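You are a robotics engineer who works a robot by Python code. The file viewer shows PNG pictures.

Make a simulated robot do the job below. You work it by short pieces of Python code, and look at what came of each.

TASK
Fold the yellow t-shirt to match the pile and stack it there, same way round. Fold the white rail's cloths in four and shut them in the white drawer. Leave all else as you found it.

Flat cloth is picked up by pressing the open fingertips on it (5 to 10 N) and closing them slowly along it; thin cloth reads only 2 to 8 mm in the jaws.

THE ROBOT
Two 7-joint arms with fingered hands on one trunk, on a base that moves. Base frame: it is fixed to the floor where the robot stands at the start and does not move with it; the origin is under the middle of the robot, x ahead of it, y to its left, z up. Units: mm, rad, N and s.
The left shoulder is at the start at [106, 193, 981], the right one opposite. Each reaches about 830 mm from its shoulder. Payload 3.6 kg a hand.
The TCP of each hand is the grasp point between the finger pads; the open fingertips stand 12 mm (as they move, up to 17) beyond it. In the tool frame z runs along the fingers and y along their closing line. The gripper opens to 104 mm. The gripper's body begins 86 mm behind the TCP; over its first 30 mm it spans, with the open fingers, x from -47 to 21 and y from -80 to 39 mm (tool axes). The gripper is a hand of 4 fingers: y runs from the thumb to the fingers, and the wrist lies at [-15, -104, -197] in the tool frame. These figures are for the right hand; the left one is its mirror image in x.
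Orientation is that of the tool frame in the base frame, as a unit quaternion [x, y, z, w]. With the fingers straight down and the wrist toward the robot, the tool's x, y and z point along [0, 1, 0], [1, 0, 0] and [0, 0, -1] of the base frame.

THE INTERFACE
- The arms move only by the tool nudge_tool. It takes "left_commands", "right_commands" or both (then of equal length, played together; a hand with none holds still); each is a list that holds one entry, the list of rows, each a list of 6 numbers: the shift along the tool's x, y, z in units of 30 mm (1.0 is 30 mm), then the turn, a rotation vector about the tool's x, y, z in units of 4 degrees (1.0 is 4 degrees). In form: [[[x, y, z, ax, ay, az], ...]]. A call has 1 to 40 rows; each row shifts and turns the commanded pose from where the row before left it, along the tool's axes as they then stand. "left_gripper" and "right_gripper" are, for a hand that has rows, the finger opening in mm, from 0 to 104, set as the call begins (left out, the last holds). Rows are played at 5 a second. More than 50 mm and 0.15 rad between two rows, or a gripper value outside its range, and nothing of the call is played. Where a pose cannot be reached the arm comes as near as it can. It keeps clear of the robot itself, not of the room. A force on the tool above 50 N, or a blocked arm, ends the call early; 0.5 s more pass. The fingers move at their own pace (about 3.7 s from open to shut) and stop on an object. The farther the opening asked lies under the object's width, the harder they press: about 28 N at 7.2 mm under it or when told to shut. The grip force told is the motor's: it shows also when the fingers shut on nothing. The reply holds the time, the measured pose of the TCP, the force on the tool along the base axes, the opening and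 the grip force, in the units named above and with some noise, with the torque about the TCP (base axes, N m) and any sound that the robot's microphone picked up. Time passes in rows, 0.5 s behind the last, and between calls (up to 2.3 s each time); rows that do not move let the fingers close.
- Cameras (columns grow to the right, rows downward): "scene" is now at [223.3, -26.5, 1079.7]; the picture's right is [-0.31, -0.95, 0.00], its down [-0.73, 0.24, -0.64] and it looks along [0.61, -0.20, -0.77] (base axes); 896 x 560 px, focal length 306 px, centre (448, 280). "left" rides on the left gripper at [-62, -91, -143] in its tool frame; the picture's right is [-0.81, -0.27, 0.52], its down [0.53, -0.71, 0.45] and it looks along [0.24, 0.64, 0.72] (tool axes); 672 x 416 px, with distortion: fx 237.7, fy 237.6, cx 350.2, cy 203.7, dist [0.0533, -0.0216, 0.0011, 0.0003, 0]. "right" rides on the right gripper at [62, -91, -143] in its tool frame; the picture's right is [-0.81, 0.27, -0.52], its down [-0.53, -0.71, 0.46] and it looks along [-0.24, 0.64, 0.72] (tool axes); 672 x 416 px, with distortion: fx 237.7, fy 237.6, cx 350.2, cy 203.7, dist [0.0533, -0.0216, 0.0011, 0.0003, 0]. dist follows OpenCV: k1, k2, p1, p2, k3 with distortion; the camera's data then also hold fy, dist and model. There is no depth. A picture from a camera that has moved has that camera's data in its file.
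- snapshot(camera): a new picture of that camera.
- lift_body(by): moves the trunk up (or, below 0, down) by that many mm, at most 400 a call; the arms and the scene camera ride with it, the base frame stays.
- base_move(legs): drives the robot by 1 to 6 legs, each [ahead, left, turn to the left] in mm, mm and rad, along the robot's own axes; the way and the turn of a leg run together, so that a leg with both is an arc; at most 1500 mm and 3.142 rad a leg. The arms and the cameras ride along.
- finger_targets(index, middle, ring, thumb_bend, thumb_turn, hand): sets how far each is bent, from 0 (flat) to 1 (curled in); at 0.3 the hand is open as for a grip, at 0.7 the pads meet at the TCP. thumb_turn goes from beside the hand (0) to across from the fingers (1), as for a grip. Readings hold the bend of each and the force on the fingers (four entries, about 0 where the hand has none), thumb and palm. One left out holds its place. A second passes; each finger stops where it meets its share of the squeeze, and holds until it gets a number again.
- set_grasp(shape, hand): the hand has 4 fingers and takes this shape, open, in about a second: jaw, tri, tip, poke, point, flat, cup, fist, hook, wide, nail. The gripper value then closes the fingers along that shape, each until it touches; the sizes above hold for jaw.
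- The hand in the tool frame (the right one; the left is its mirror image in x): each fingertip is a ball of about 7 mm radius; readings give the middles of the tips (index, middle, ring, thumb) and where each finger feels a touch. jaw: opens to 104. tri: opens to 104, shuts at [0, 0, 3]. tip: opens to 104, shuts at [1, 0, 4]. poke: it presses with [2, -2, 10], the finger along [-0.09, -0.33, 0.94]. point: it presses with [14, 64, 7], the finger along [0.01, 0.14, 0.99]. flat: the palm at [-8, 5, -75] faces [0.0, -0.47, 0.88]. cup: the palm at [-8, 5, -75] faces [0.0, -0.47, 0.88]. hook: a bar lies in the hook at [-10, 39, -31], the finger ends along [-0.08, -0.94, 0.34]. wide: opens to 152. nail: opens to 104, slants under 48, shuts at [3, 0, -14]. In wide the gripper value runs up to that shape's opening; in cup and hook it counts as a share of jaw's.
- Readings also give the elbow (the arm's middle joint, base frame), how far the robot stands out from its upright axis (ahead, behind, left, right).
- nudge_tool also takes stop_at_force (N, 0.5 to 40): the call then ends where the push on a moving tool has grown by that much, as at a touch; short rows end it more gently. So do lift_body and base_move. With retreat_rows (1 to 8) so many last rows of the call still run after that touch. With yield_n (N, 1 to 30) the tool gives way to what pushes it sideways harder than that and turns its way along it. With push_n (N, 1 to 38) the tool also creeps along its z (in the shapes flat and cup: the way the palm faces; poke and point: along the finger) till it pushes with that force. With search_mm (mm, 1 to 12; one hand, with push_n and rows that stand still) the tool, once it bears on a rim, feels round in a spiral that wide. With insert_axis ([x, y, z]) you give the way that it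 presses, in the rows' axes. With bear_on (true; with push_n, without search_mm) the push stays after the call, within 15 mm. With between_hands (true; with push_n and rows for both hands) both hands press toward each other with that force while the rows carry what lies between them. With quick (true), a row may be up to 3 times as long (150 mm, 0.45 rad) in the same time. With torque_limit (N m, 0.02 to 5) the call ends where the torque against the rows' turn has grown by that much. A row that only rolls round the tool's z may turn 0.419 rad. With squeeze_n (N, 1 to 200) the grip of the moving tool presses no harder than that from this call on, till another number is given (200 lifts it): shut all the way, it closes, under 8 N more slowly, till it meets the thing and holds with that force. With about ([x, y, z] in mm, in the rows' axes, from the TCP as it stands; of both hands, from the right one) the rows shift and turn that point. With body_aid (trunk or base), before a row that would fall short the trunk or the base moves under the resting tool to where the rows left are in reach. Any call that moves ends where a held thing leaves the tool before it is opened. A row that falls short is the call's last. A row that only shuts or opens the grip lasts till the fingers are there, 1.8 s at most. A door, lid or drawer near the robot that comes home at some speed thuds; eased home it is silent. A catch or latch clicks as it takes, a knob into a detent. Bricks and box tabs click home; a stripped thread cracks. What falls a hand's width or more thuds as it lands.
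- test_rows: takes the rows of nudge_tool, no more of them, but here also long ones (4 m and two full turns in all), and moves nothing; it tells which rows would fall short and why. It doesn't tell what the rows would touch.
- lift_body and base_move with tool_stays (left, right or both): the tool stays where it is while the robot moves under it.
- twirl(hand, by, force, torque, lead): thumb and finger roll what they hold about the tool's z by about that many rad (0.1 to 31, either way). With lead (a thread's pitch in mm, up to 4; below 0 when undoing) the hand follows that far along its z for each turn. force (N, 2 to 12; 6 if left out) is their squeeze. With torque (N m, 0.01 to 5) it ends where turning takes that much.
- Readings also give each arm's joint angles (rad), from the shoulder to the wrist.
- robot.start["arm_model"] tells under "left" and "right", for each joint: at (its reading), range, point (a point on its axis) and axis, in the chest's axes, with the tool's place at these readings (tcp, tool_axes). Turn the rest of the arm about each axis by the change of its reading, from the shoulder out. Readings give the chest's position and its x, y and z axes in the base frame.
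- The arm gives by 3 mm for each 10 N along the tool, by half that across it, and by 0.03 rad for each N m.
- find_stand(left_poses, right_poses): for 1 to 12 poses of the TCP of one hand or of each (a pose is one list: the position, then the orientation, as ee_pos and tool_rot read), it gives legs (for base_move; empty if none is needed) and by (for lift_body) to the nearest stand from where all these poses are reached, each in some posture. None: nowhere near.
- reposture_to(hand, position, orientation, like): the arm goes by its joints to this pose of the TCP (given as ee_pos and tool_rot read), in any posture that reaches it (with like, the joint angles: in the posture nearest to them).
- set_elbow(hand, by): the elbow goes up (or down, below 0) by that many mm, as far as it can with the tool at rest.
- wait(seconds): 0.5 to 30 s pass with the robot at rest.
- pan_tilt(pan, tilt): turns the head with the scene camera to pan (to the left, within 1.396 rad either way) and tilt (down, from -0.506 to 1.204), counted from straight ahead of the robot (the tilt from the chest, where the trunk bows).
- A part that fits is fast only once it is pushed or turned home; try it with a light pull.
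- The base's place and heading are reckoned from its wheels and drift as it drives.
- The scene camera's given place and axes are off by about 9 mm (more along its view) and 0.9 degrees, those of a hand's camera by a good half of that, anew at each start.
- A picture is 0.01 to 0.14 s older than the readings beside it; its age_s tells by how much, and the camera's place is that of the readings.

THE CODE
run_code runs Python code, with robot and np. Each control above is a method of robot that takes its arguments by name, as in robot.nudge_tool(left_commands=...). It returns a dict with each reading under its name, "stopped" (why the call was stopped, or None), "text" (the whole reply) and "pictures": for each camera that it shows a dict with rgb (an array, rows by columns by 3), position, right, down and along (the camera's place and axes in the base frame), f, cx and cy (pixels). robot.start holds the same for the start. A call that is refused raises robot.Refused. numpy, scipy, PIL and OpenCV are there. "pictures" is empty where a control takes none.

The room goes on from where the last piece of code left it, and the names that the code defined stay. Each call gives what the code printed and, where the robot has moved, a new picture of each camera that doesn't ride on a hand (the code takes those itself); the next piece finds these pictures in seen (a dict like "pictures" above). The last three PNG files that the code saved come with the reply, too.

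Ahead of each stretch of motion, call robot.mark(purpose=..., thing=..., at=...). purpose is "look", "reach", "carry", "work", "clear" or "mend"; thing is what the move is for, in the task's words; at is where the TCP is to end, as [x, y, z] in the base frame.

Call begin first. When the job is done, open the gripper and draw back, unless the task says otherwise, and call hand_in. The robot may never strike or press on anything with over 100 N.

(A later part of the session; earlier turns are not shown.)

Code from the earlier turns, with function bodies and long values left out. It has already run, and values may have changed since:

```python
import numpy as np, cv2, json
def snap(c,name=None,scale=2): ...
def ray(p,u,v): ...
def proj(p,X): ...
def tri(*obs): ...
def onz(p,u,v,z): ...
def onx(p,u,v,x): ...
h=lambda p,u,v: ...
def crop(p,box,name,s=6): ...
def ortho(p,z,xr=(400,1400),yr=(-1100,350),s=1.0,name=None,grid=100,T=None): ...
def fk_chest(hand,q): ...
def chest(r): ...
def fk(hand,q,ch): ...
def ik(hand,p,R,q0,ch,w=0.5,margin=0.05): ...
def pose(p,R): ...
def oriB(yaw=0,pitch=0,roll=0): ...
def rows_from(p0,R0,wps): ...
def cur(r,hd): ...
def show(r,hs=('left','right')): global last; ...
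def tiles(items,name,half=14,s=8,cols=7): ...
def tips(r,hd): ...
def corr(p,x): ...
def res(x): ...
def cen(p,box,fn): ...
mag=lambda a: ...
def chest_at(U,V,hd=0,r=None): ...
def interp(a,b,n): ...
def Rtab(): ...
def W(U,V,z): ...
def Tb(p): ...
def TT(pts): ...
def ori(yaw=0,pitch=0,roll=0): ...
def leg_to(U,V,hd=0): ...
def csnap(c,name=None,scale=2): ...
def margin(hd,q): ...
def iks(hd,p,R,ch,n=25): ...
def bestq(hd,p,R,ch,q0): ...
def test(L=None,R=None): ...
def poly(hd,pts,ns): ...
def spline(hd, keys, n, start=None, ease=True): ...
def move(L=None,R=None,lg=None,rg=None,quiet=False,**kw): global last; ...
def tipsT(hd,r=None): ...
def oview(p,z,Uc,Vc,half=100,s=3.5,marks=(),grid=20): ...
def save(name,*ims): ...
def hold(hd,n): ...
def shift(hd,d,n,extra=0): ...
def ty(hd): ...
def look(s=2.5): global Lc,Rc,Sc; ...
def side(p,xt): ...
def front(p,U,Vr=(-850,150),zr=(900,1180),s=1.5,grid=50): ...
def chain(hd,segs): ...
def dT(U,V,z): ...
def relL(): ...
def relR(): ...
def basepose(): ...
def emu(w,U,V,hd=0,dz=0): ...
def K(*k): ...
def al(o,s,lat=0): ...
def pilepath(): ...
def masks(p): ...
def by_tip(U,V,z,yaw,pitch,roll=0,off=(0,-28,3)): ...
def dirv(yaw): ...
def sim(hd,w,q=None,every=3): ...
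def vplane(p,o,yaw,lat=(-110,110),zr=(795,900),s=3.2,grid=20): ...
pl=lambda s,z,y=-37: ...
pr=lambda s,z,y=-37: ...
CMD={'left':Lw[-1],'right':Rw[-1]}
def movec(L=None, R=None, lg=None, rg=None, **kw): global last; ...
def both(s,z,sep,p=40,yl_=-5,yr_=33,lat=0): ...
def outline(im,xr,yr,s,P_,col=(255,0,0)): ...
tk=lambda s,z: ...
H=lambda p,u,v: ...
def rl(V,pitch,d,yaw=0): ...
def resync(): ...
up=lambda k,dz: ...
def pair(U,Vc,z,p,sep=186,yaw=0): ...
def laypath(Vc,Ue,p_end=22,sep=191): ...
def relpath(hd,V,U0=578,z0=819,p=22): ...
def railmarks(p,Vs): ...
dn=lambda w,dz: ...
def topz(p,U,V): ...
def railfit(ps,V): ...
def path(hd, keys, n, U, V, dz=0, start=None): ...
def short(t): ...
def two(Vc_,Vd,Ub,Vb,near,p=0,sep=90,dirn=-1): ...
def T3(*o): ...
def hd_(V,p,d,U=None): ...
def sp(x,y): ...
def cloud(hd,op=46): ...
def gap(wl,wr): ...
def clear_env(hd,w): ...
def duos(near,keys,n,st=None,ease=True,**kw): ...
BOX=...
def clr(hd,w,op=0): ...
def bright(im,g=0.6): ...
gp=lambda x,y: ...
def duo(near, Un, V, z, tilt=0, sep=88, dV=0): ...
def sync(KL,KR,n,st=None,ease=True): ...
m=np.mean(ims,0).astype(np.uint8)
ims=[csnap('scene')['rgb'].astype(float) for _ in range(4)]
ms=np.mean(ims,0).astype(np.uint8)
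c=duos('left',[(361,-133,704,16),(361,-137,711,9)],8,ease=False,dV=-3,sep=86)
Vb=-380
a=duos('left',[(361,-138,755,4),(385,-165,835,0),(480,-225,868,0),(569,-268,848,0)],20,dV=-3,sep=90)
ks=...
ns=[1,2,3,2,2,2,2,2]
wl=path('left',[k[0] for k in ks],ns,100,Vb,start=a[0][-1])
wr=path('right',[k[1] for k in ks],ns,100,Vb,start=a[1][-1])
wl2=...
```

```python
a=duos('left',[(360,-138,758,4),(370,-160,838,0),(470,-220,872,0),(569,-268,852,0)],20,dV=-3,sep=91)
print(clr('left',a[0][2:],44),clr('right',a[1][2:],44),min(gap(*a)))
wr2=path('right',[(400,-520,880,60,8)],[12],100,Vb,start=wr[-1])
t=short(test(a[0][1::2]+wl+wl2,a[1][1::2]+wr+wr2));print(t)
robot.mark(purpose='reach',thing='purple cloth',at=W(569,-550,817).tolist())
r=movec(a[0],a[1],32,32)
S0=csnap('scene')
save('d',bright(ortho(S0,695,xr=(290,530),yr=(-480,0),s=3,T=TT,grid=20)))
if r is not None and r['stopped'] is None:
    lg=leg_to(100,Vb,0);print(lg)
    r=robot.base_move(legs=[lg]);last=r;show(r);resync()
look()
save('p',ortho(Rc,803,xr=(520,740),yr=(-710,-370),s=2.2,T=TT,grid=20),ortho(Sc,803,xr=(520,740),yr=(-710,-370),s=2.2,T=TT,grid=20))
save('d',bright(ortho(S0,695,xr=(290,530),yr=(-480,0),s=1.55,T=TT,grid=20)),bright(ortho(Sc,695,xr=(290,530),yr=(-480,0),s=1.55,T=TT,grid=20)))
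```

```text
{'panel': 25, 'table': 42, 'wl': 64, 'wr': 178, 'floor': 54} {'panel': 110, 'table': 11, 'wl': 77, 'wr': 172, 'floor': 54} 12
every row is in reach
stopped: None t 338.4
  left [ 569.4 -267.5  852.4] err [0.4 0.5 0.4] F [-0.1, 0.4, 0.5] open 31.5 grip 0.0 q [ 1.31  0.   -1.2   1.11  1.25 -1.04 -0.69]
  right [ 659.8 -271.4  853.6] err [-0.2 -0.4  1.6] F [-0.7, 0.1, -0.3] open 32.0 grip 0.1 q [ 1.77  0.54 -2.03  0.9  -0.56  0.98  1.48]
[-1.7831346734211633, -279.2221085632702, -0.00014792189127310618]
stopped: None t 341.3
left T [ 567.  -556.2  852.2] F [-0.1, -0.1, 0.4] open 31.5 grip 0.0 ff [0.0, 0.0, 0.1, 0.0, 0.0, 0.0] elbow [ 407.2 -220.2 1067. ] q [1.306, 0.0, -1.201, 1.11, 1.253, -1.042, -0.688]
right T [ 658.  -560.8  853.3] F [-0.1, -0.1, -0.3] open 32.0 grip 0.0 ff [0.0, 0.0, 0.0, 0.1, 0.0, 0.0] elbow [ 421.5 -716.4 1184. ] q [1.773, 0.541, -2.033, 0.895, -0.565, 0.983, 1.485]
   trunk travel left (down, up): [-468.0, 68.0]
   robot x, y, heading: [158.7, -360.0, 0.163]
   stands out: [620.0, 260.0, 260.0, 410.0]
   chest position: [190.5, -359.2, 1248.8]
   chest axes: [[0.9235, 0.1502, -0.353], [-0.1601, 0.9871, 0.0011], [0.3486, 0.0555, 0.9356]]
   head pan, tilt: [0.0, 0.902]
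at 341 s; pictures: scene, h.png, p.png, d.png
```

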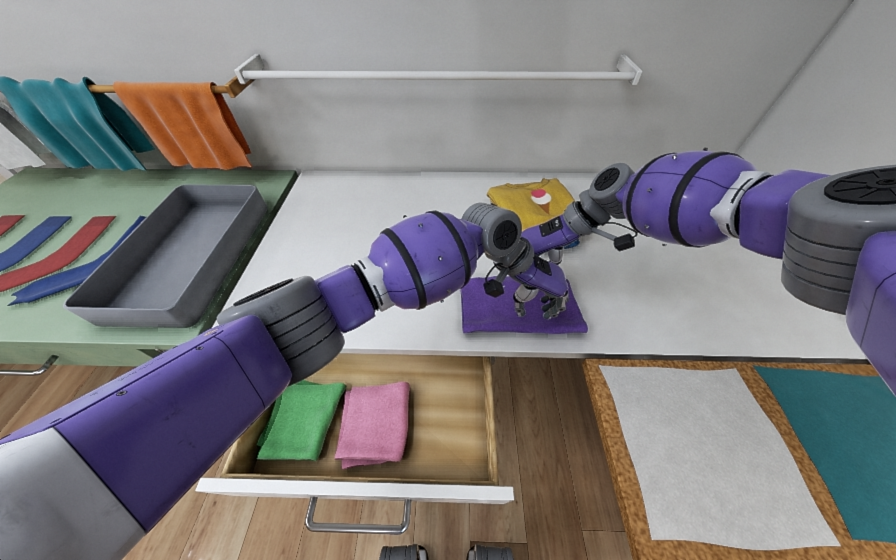

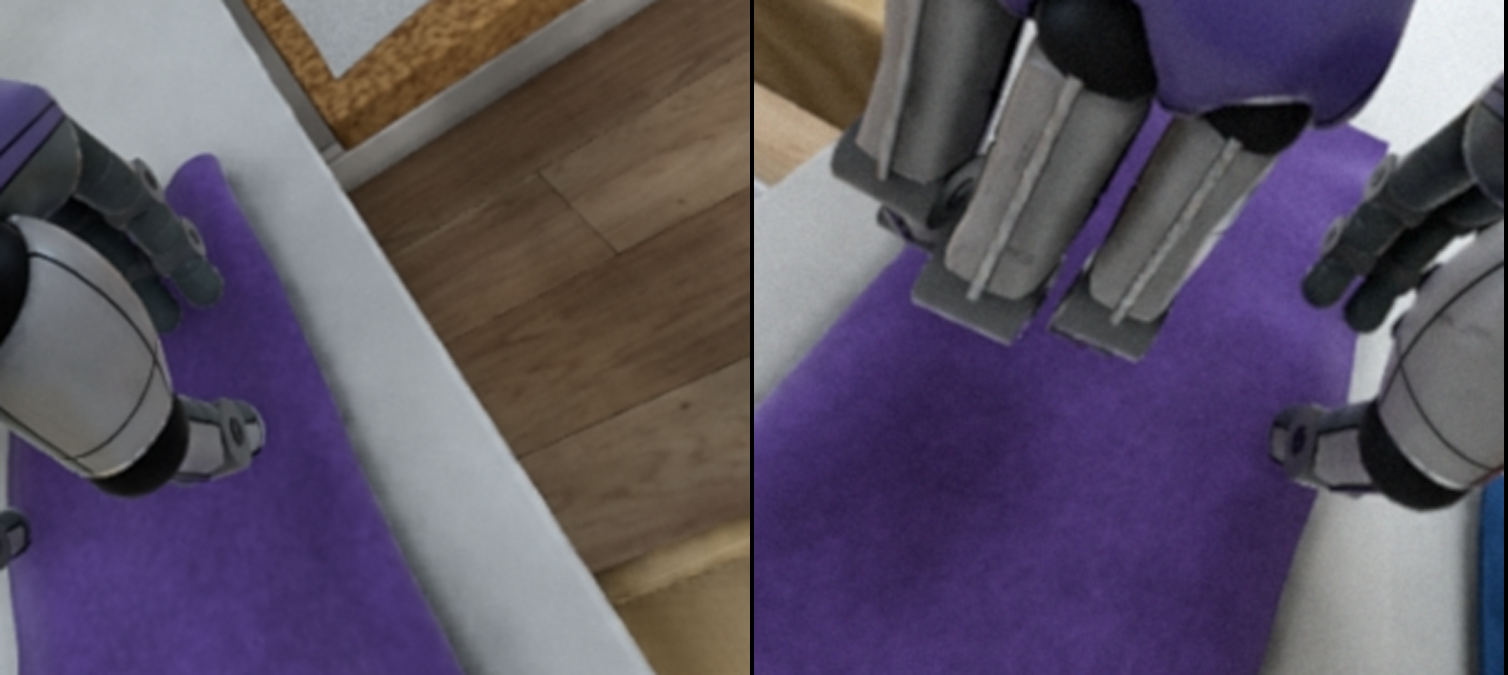

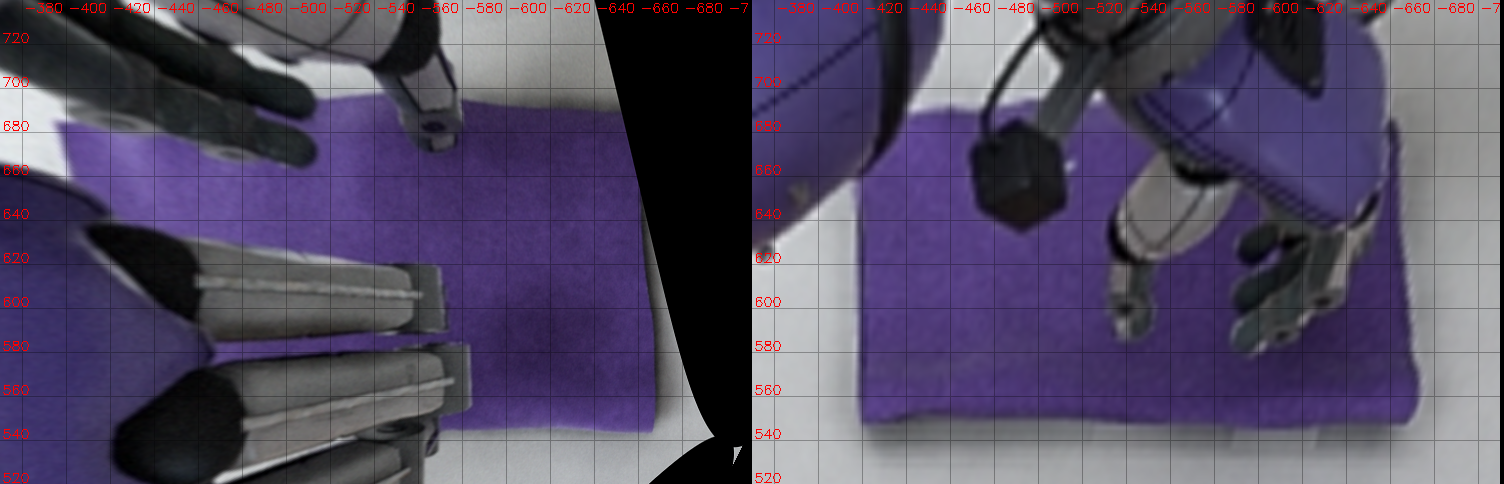

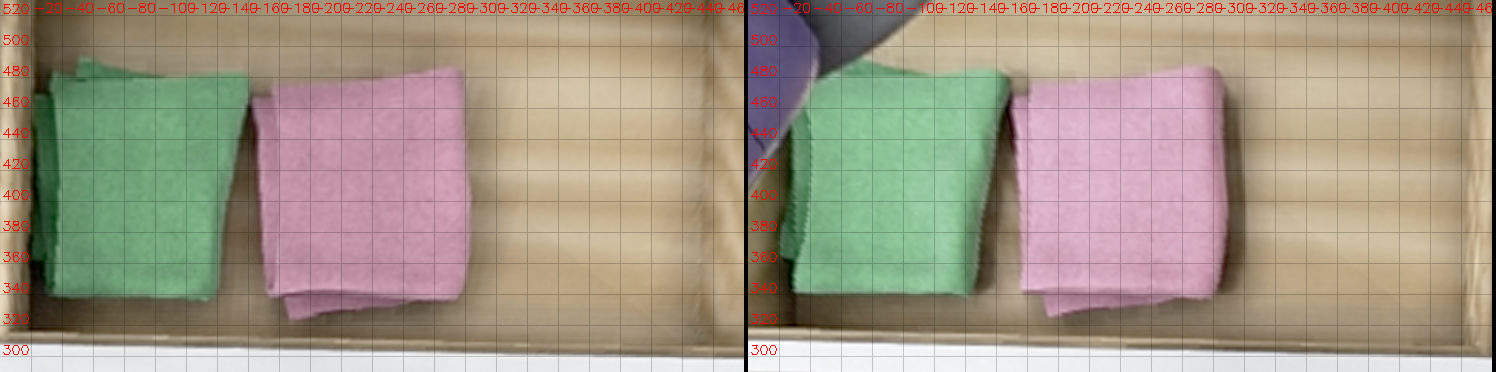

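```python
Un=569;Vn,Vf=-544,-548.5
wl=spline('left',[(Un,Vn,824,-90,0)],6,start=CMD['left']);wr=spline('right',[(Un+88,Vf,824,90,1.5)],6,start=CMD['right'])
r=movec(wl,wr,44,44)
r=move(shift('left',(0,0,-4),2,4),shift('right',(0,0,-4),2,4),push_n=7)
print(tipsT('left'));print(tipsT('right'))
ok=r['stopped'] is None and r['left_contact_force'][2]>4.5 and r['right_contact_force'][2]>4.5
if ok:
    robot.mark(purpose='work',thing='purple cloth',at=W(Un,Vn,817).tolist())
    r=move(hold('left',12),hold('right',12),0,0,push_n=7)
    print(tipsT('left'));print(tipsT('right'))
look()
save('p',ortho(Rc,803,xr=(520,740),yr=(-710,-370),s=2.2,T=TT,grid=20),ortho(Sc,803,xr=(520,740),yr=(-710,-370),s=2.2,T=TT,grid=20))
save('d',bright(ortho(Sc,750,xr=(260,540),yr=(-700,-250),s=3,T=TT,grid=20),.8))
```

```text
stopped: None t 342.8
  left [ 569.1 -542.6  824.6] err [0.1 1.4 0.6] F [-0.2, 0.2, 0.3] open 42.1 grip 0.0 q [ 1.26  0.01 -1.2   1.06  1.26 -1.01 -0.76]
  right [ 657.3 -546.9  824. ] err [0.3 1.6 0. ] F [-0.4, 0.0, 0.0] open 42.3 grip 0.1 q [ 1.68  0.48 -1.99  0.78 -0.54  1.    1.41]
stopped: None t 344.5
  left [ 568.7 -543.1  816.8] err [-0.4 -0.5 -3.8] rot err 0.4 F [-0.2, 1.3, 6.7] open 43.2 grip 0.0 ff [0.0, 0.1, 0.1, 0.1, 0.1, 0.0] q [ 1.25  0.   -1.2   1.04  1.26 -0.99 -0.78]
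  right [ 657.5 -546.6  818. ] err [ 0.2  0.3 -2. ] rot err 0.2 F [-1.4, -0.7, 7.1] open 44.2 grip 0.0 ff [0.1, 0.0, 0.0, 0.0, 0.0, 0.0] q [ 1.66  0.46 -1.99  0.74 -0.54  1.01  1.4 ]
  >> left joints allow a turn about the tool's z of: [0.524, -2.269]
  >> right joints allow a turn about the tool's z of: [0.873, -0.175]
[[ 563.3 -571.9  813.2]
 [ 580.4 -572.5  813.2]
 [ 596.5 -572.1  816.4]
 [ 569.1 -512.9  813.2]]
[[ 652.2 -517.6  815.4]
 [ 668.  -517.2  814.7]
 [ 684.  -517.   819.1]
 [ 657.6 -576.5  813.7]]
stopped: None t 349.3
  left [ 569.8 -545.   817.6] err [ 1.1 -1.9  0.8] rot err 0.3 F [3.3, -1.0, 7.3] open 0.0 grip 28.3 ff [0.0, 0.0, 0.0, 0.0, 0.1, 0.0] q [ 1.26 -0.01 -1.2   1.03  1.26 -0.99 -0.79]
  right [ 655.9 -545.8  818.8] err [-1.6  0.8  0.8] rot err 0.4 F [-4.3, 0.6, 6.5] open 0.0 grip 28.2 ff [0.1, 0.0, 0.1, 0.0, 0.0, 0.0] q [ 1.66  0.47 -1.99  0.75 -0.53  1.01  1.4 ]
  >> left joints allow a turn about the tool's z of: [0.524, -2.269]
  >> right joints allow a turn about the tool's z of: [0.873, -0.175]
[[ 563.9 -549.2  814.1]
 [ 577.6 -548.1  812.2]
 [ 597.9 -548.   816.9]
 [ 571.4 -533.4  814.5]]
[[ 650.1 -540.2  813.9]
 [ 668.5 -542.3  815. ]
 [ 683.4 -545.7  818.3]
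 [ 655.5 -559.2  815.9]]
at 349 s; pictures: scene, h.png, p.png, d.png
```

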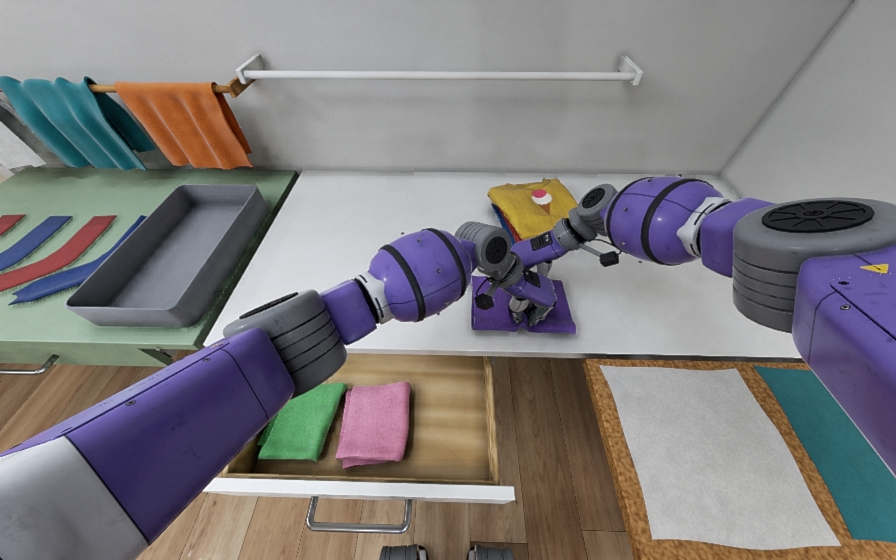

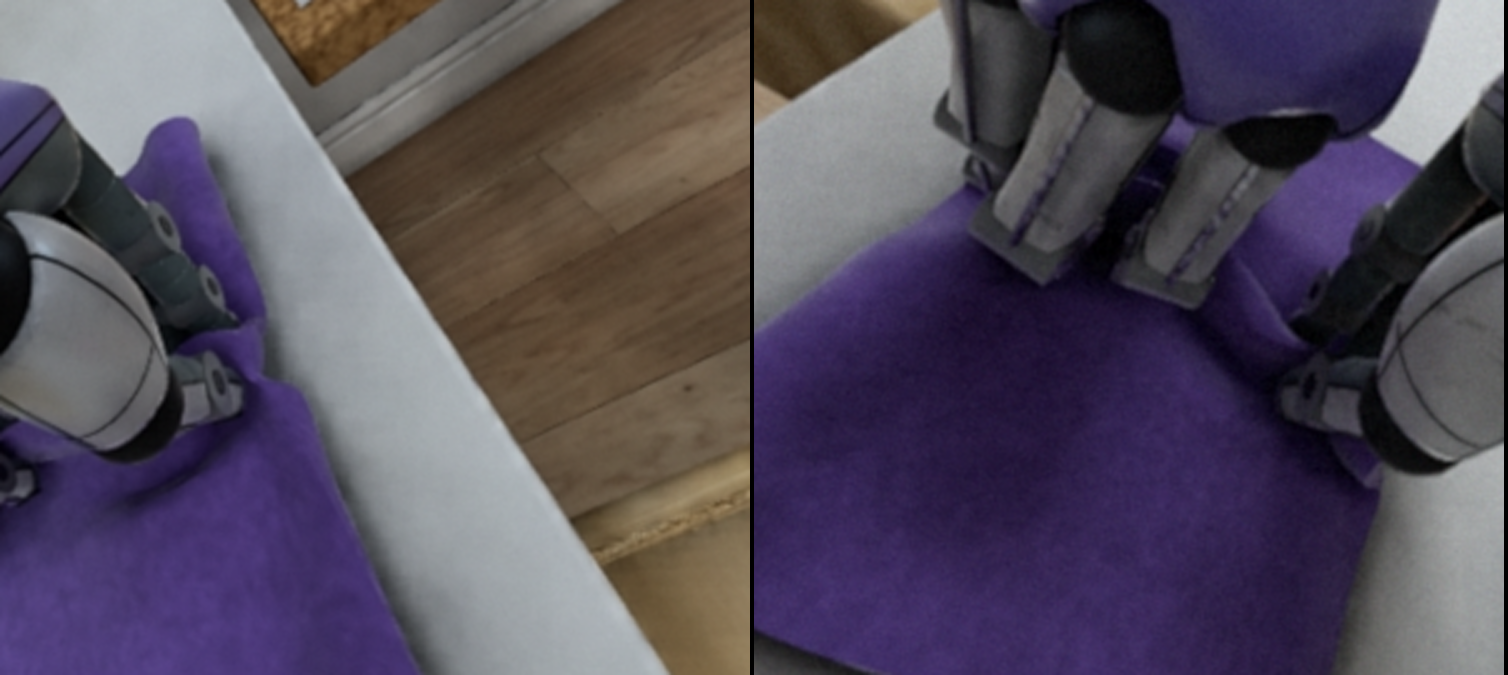

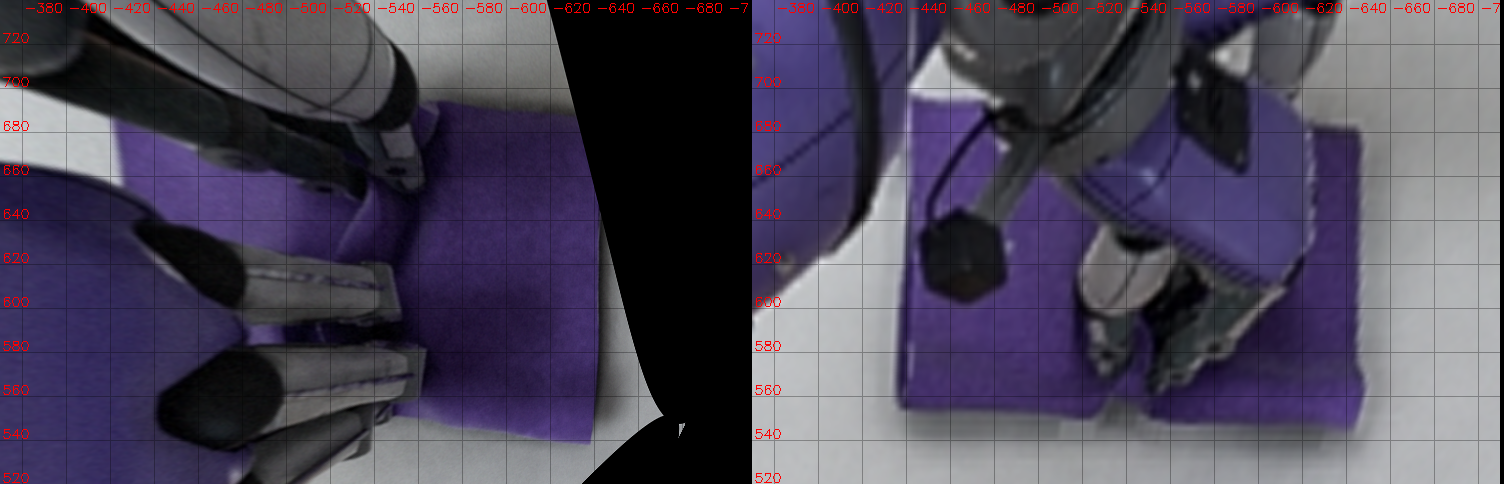

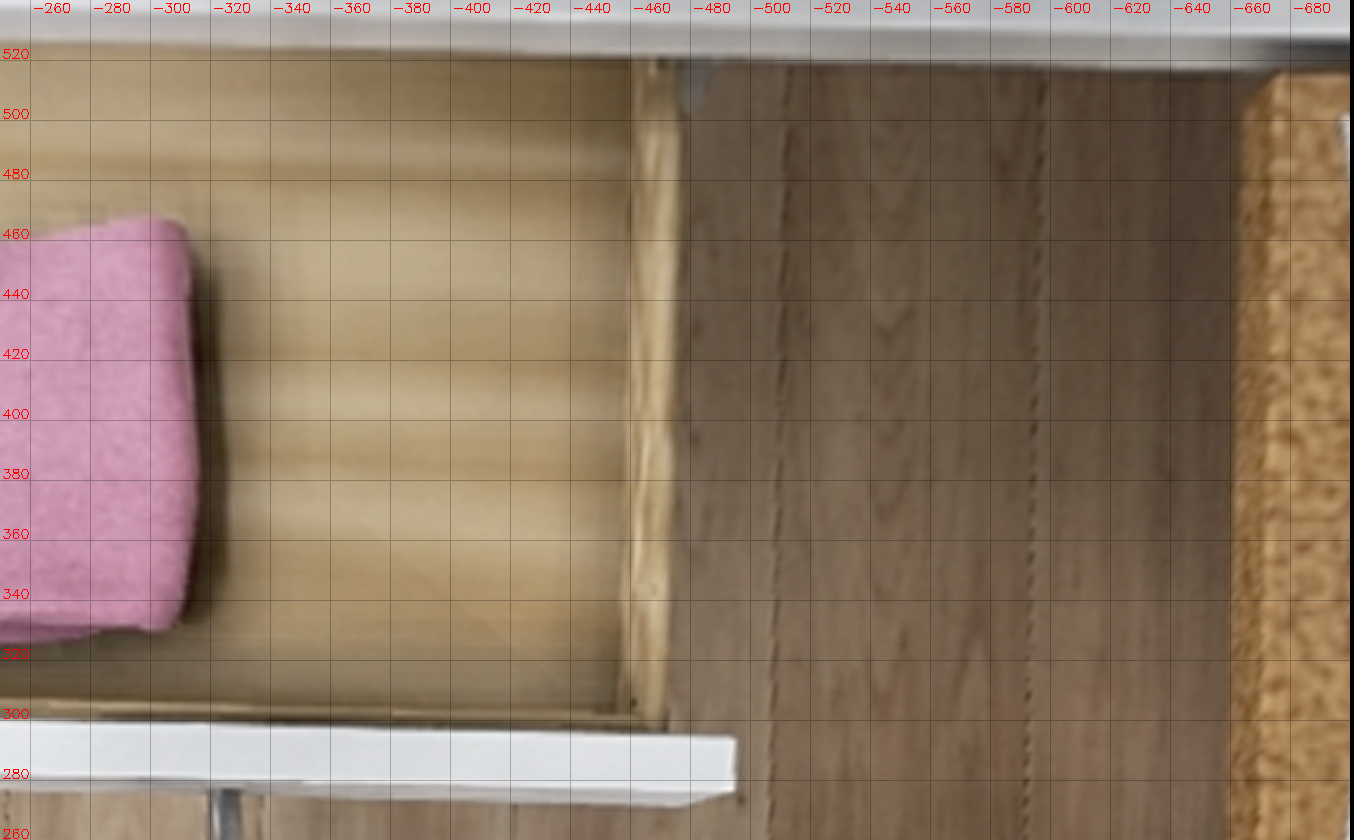

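```python
resync()
BOX.update(panel=((273,-496,665),(305,8,768)),table=((505,-1200,770),(1130,102,799)),wr=((295,-476,670),(700,-461,751)),side=((-300,-1200,700),(505,-630,805)))
robot.mark(purpose='carry',thing='purple cloth',at=W(354,-350,701).tolist())
a=duos('left',[(570,-545,872),(564,-545,928),(490,-548,946),(385,-553,932),(356,-556,880),(354,-554,819)],27,sep=84,dV=-1)
g=duos('left',[(354,-520,792),(354,-470,782,-6),(354,-435,770,-14),(354,-408,732,-21),(354,-385,709,-22),(354,-350,701,-22)],12,st=(a[0][-1],a[1][-1]),dV=-1,sep=84)
t=short(test(a[0]+g[0],a[1]+g[1]));print(t)
print(clr('left',a[0][6:]+g[0]),clr('right',a[1][6:]+g[1]),min(gap(*a)))
if t.startswith('every'):
    r=movec(a[0],a[1],0,0)
look()
save('l',cv2.resize(Lc['rgb'],None,fx=1.2,fy=1.2),cv2.resize(Rc['rgb'],None,fx=1.2,fy=1.2))
```

```text
every row is in reach
{'panel': 4, 'table': 89, 'wl': 132, 'wr': 15, 'floor': 5, 'side': 57} {'panel': 95, 'table': 15, 'wl': 257, 'wr': 15, 'floor': 5, 'side': 31} 7
stopped: None t 355.1
  left [ 354.1 -552.8  816. ] err [ 0.1  1.2 -3. ] F [2.4, -0.1, -0.2] open 0.0 grip 28.3 q [ 1.04  0.19 -1.48  1.85  0.71 -1.05 -0.  ]
  right [ 438.9 -555.3  814.3] err [ 0.9 -0.3 -4.7] F [-3.3, 0.7, 0.0] open 0.0 grip 28.1 q [ 1.76  1.05 -2.17  1.92 -1.21  0.46  1.99]
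at 356 s; pictures: scene, h.png, l.png
```

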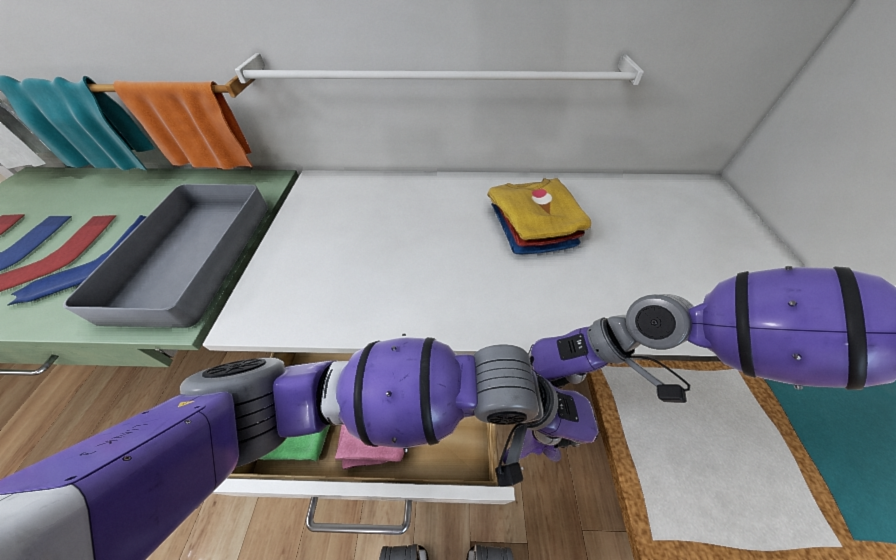

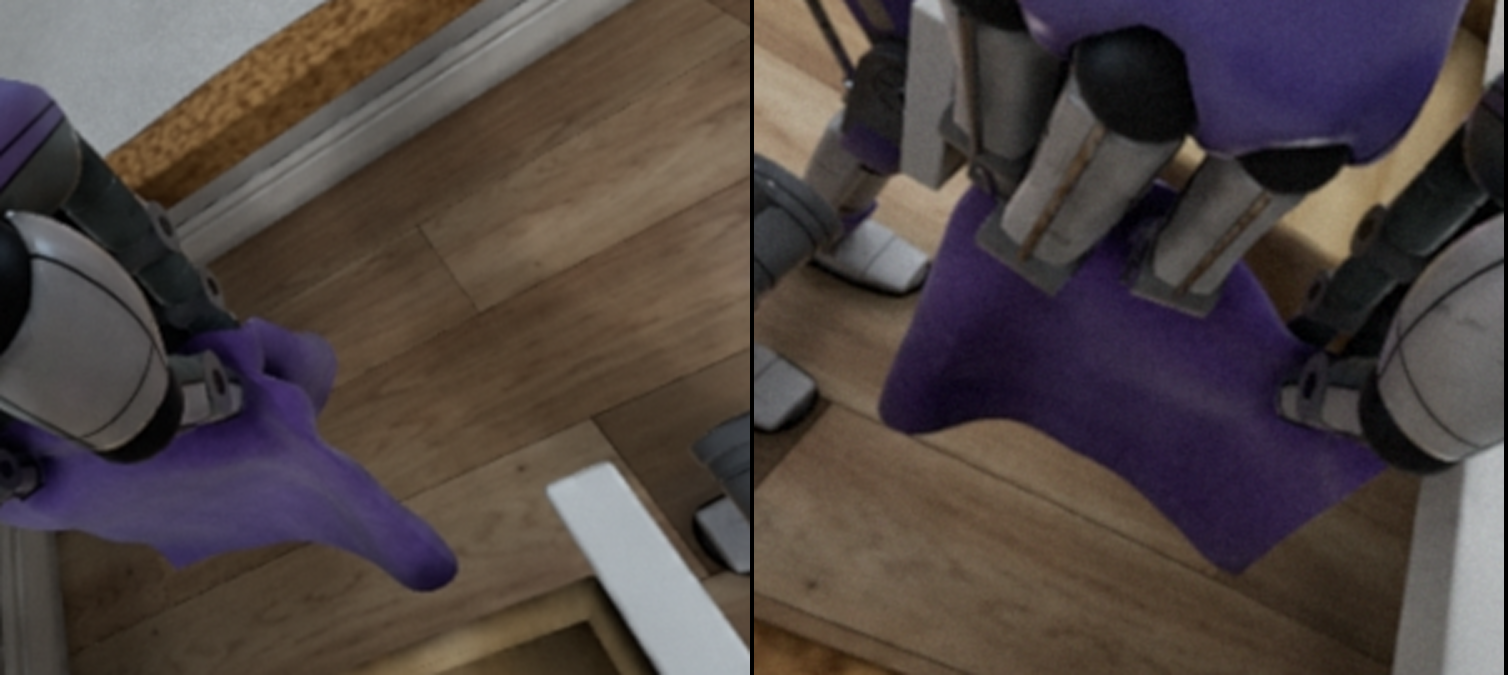

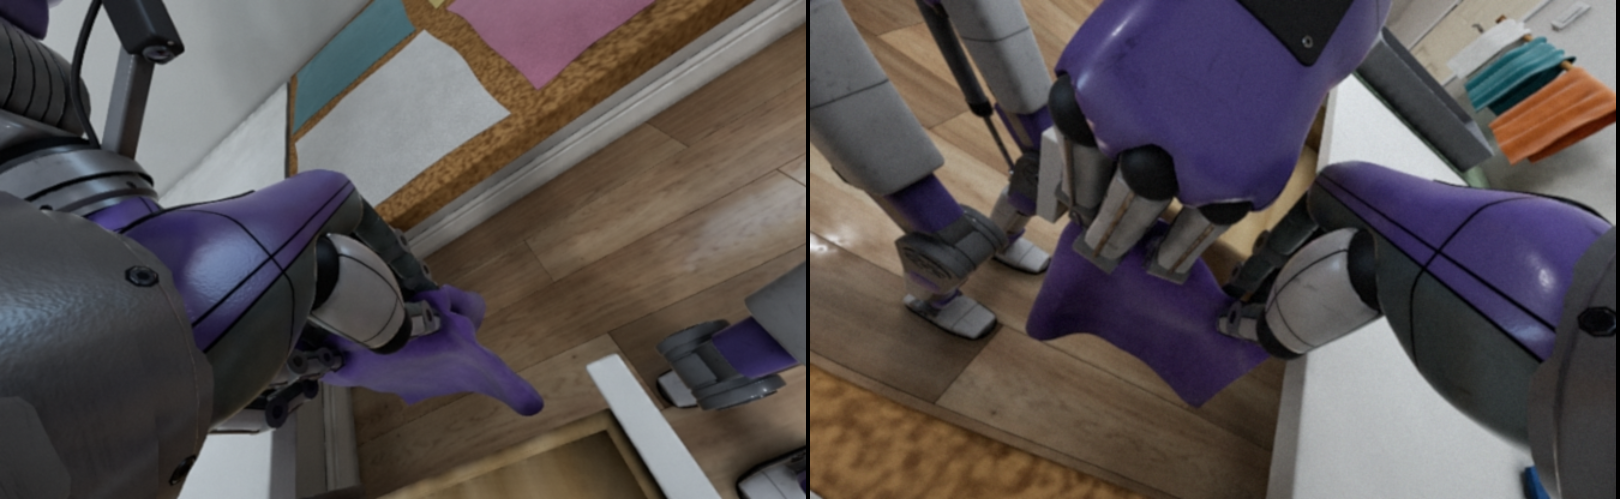

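```python
resync()
g=duos('left',[(355,-520,792),(355,-470,782,-6),(355,-435,770,-14),(355,-408,732,-21),(355,-385,709,-21),(355,-350,701,-21)],22,dV=-1,sep=83)
r=movec(g[0],g[1],0,0)
look()
save('l',bright(cv2.resize(Lc['rgb'],None,fx=1.2,fy=1.2),.7),bright(cv2.resize(Rc['rgb'],None,fx=1.2,fy=1.2),.7))
save('p',bright(ortho(Rc,695,xr=(290,530),yr=(-500,-260),s=3,T=TT,grid=20)),bright(ortho(Sc,695,xr=(290,530),yr=(-500,-260),s=3,T=TT,grid=20)))
```

```text
stopped: None t 360.8
  left [ 353.8 -350.3  702.8] err [-1.2 -0.3  1.8] F [1.3, -1.8, 4.5] open 0.0 grip 28.1 q [ 0.73  0.8  -1.36  1.65  2.04 -0.44 -1.71]
  right [ 437.5 -351.7  701. ] err [-0.5 -0.7  0. ] F [-2.2, -0.2, 1.1] open 0.0 grip 27.7 q [ 1.19  0.27 -1.67  1.47 -2.21  0.98  2.88]
at 361 s; pictures: scene, h.png, l.png, p.png
```

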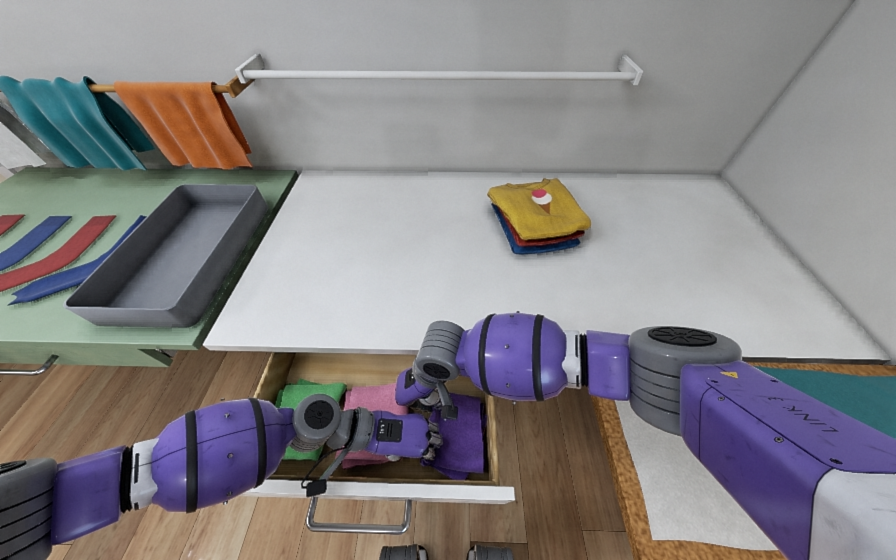

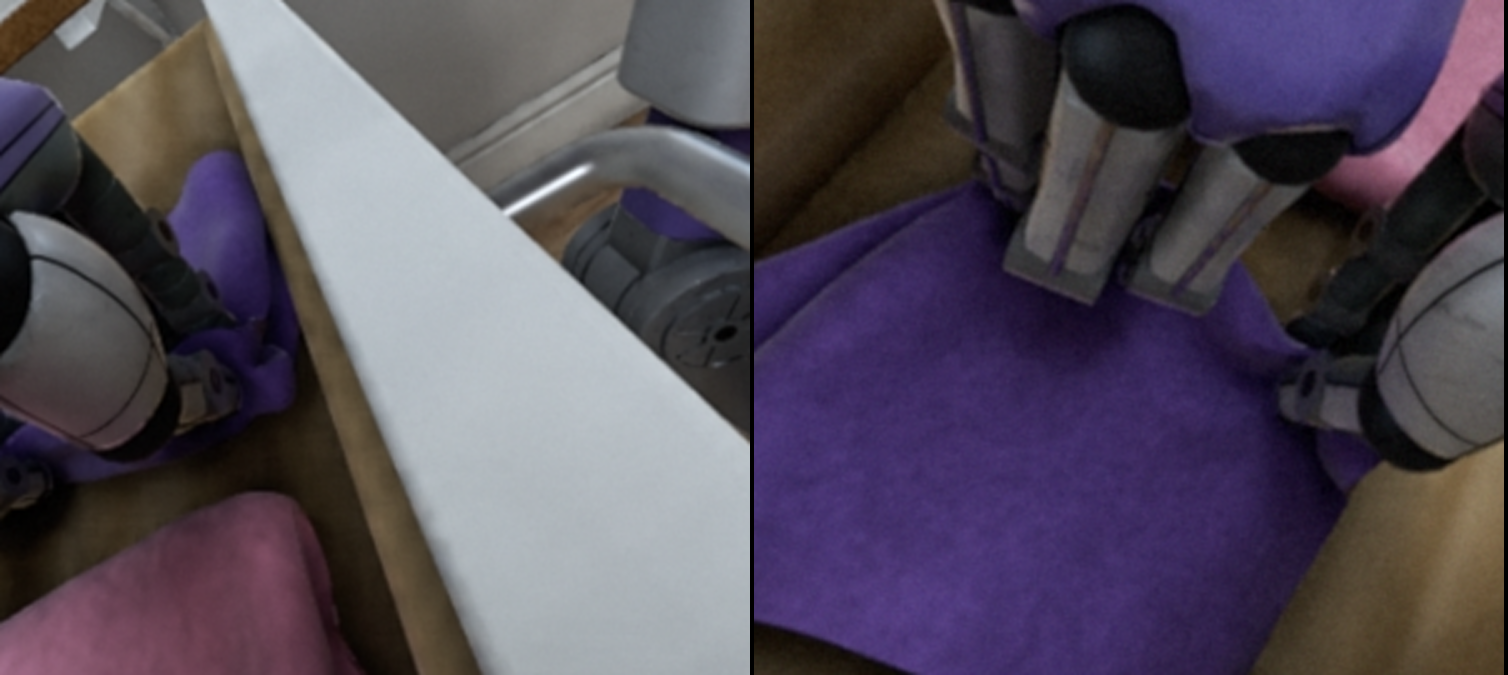

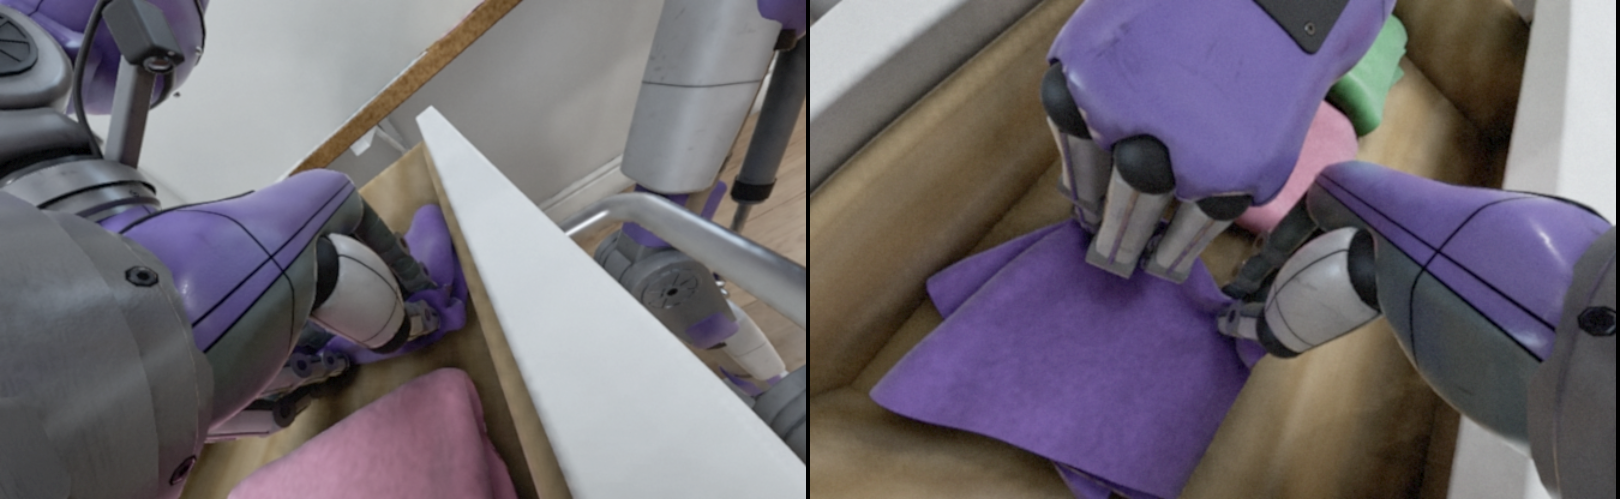

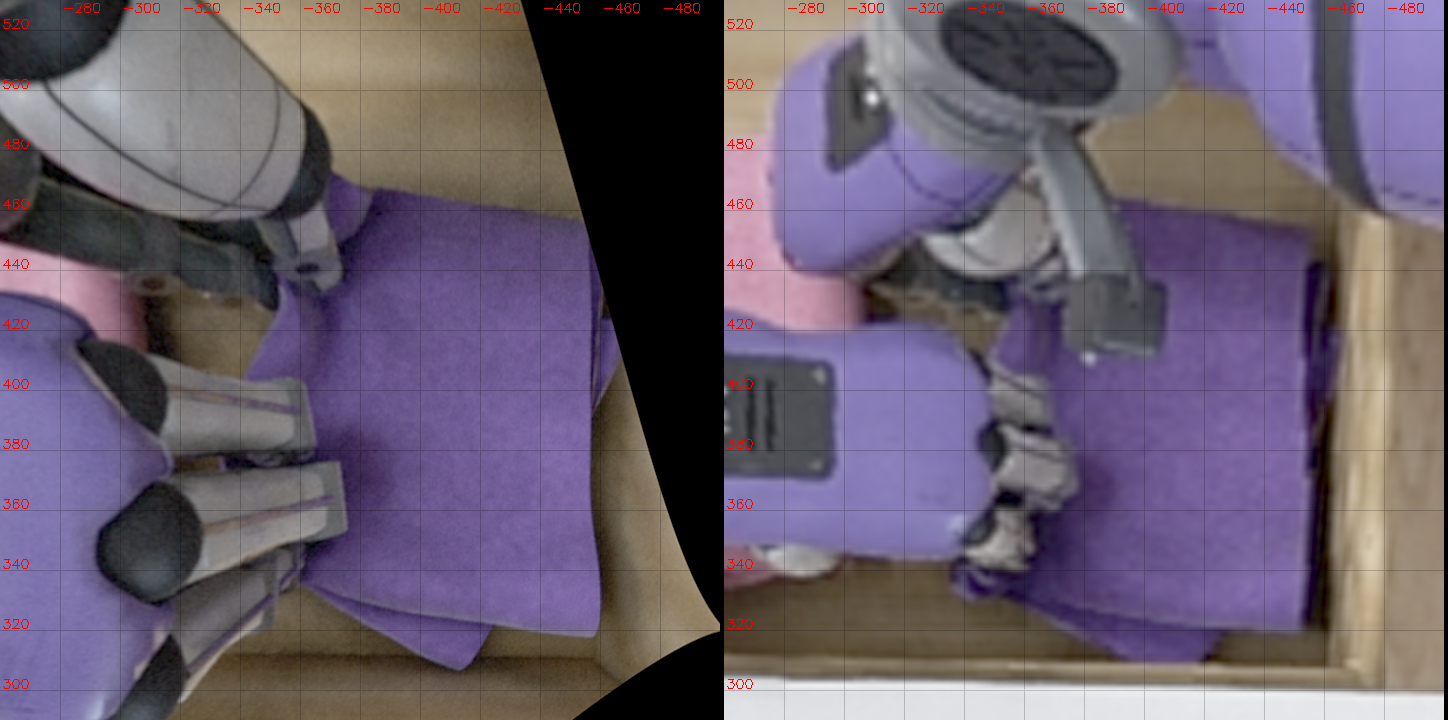

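```python
m=np.mean([csnap('left')['rgb'].astype(float) for _ in range(6)],0).astype(np.uint8)
ms=np.mean([csnap('scene')['rgb'].astype(float) for _ in range(6)],0).astype(np.uint8)
save('g',bright(cv2.resize(m[150:330,250:430],None,fx=4.5,fy=4.5,interpolation=cv2.INTER_CUBIC),.5),bright(cv2.resize(ms[385:490,405:505],None,fx=7,fy=7,interpolation=cv2.INTER_CUBIC),.5))
print(tipsT('left'),tipsT('right'))
print(T3((Rc,(928-810)/1.2,288/1.2),(Sc,463,478)))
print(T3((Rc,(872-810)/1.2,395/1.2),(Sc,484,472),(Lc,270+225/2.5,110+152/2.5)))
```

```text
[[ 347.5 -356.7  700.7]
 [ 366.2 -356.   700. ]
 [ 380.4 -351.7  702.4]
 [ 356.  -340.2  696. ]] [[ 430.9 -349.5  695.6]
 [ 448.7 -351.7  695.6]
 [ 465.  -351.8  700.6]
 [ 435.4 -365.2  702.7]]
(array([ 310.8, -415.3,  698.8]), [0.0, 0.0])
(array([ 323.1, -452.5,  707.1]), [0.1, 4.1, 4.0])
at 361 s; pictures: g.png
```

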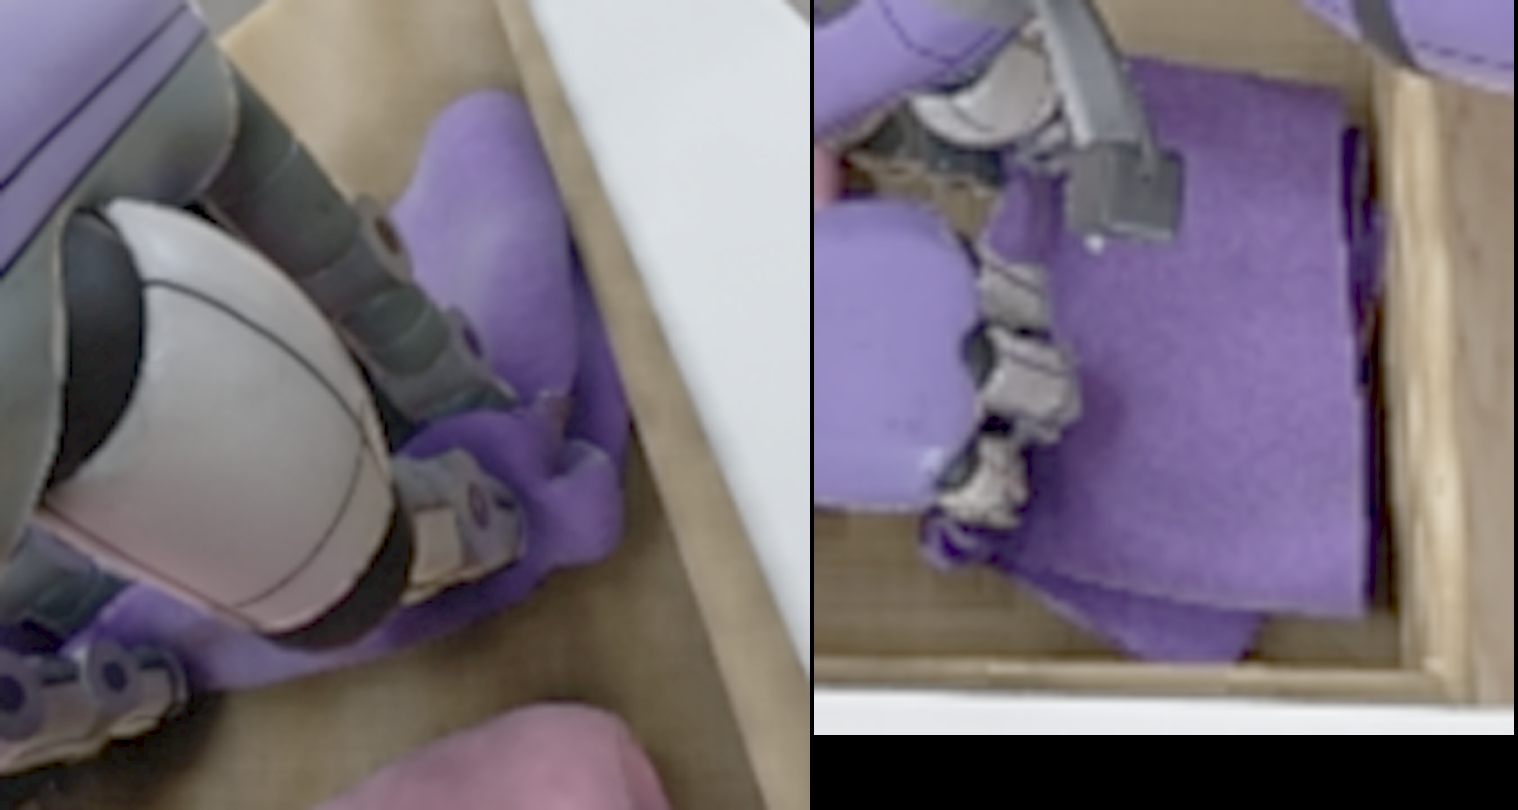

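```python
robot.mark(purpose='mend',thing='purple cloth',at=W(349,-324,716).tolist())
g=sync([duo('left',354,-348,713,-25,sep=83,dV=-1)[0],duo('left',349,-322,717,-29,sep=83,dV=-1)[0]],[duo('left',354,-348,711,-25,sep=83,dV=-2)[1],duo('left',349,-322,714,-29,sep=83,dV=-8)[1]],9)
print(short(test(*g)),clr('left',g[0]),clr('right',g[1]),min(gap(*g)))
r=movec(g[0],g[1],0,0)
look()
save('l',bright(cv2.resize(Lc['rgb'],None,fx=1.2,fy=1.2),.7),bright(cv2.resize(Rc['rgb'],None,fx=1.2,fy=1.2),.7))
save('p',bright(ortho(Rc,695,xr=(290,530),yr=(-500,-260),s=3,T=TT,grid=20)),bright(ortho(Sc,695,xr=(290,530),yr=(-500,-260),s=3,T=TT,grid=20)))
```

```text
every row is in reach {'panel': 2, 'table': 89, 'wl': 92, 'wr': 92, 'floor': 8, 'side': 261} {'panel': 96, 'table': 15, 'wl': 226, 'wr': 60, 'floor': 8, 'side': 212} 7
stopped: None t 363.0
  left [ 348.7 -322.   717. ] err [-0.3  0.   0. ] F [2.4, -1.0, -0.2] open 0.0 grip 27.8 q [ 0.55  0.84 -1.13  1.6   2.28 -0.64 -2.01]
  right [ 432.  -330.2  714.1] err [ 0.  -0.2  0.1] F [-2.9, 0.9, -0.1] open 0.0 grip 27.6 q [ 1.15  0.14 -1.58  1.4  -2.3   1.22  2.92]
at 363 s; pictures: scene, h.png, l.png, p.png
```

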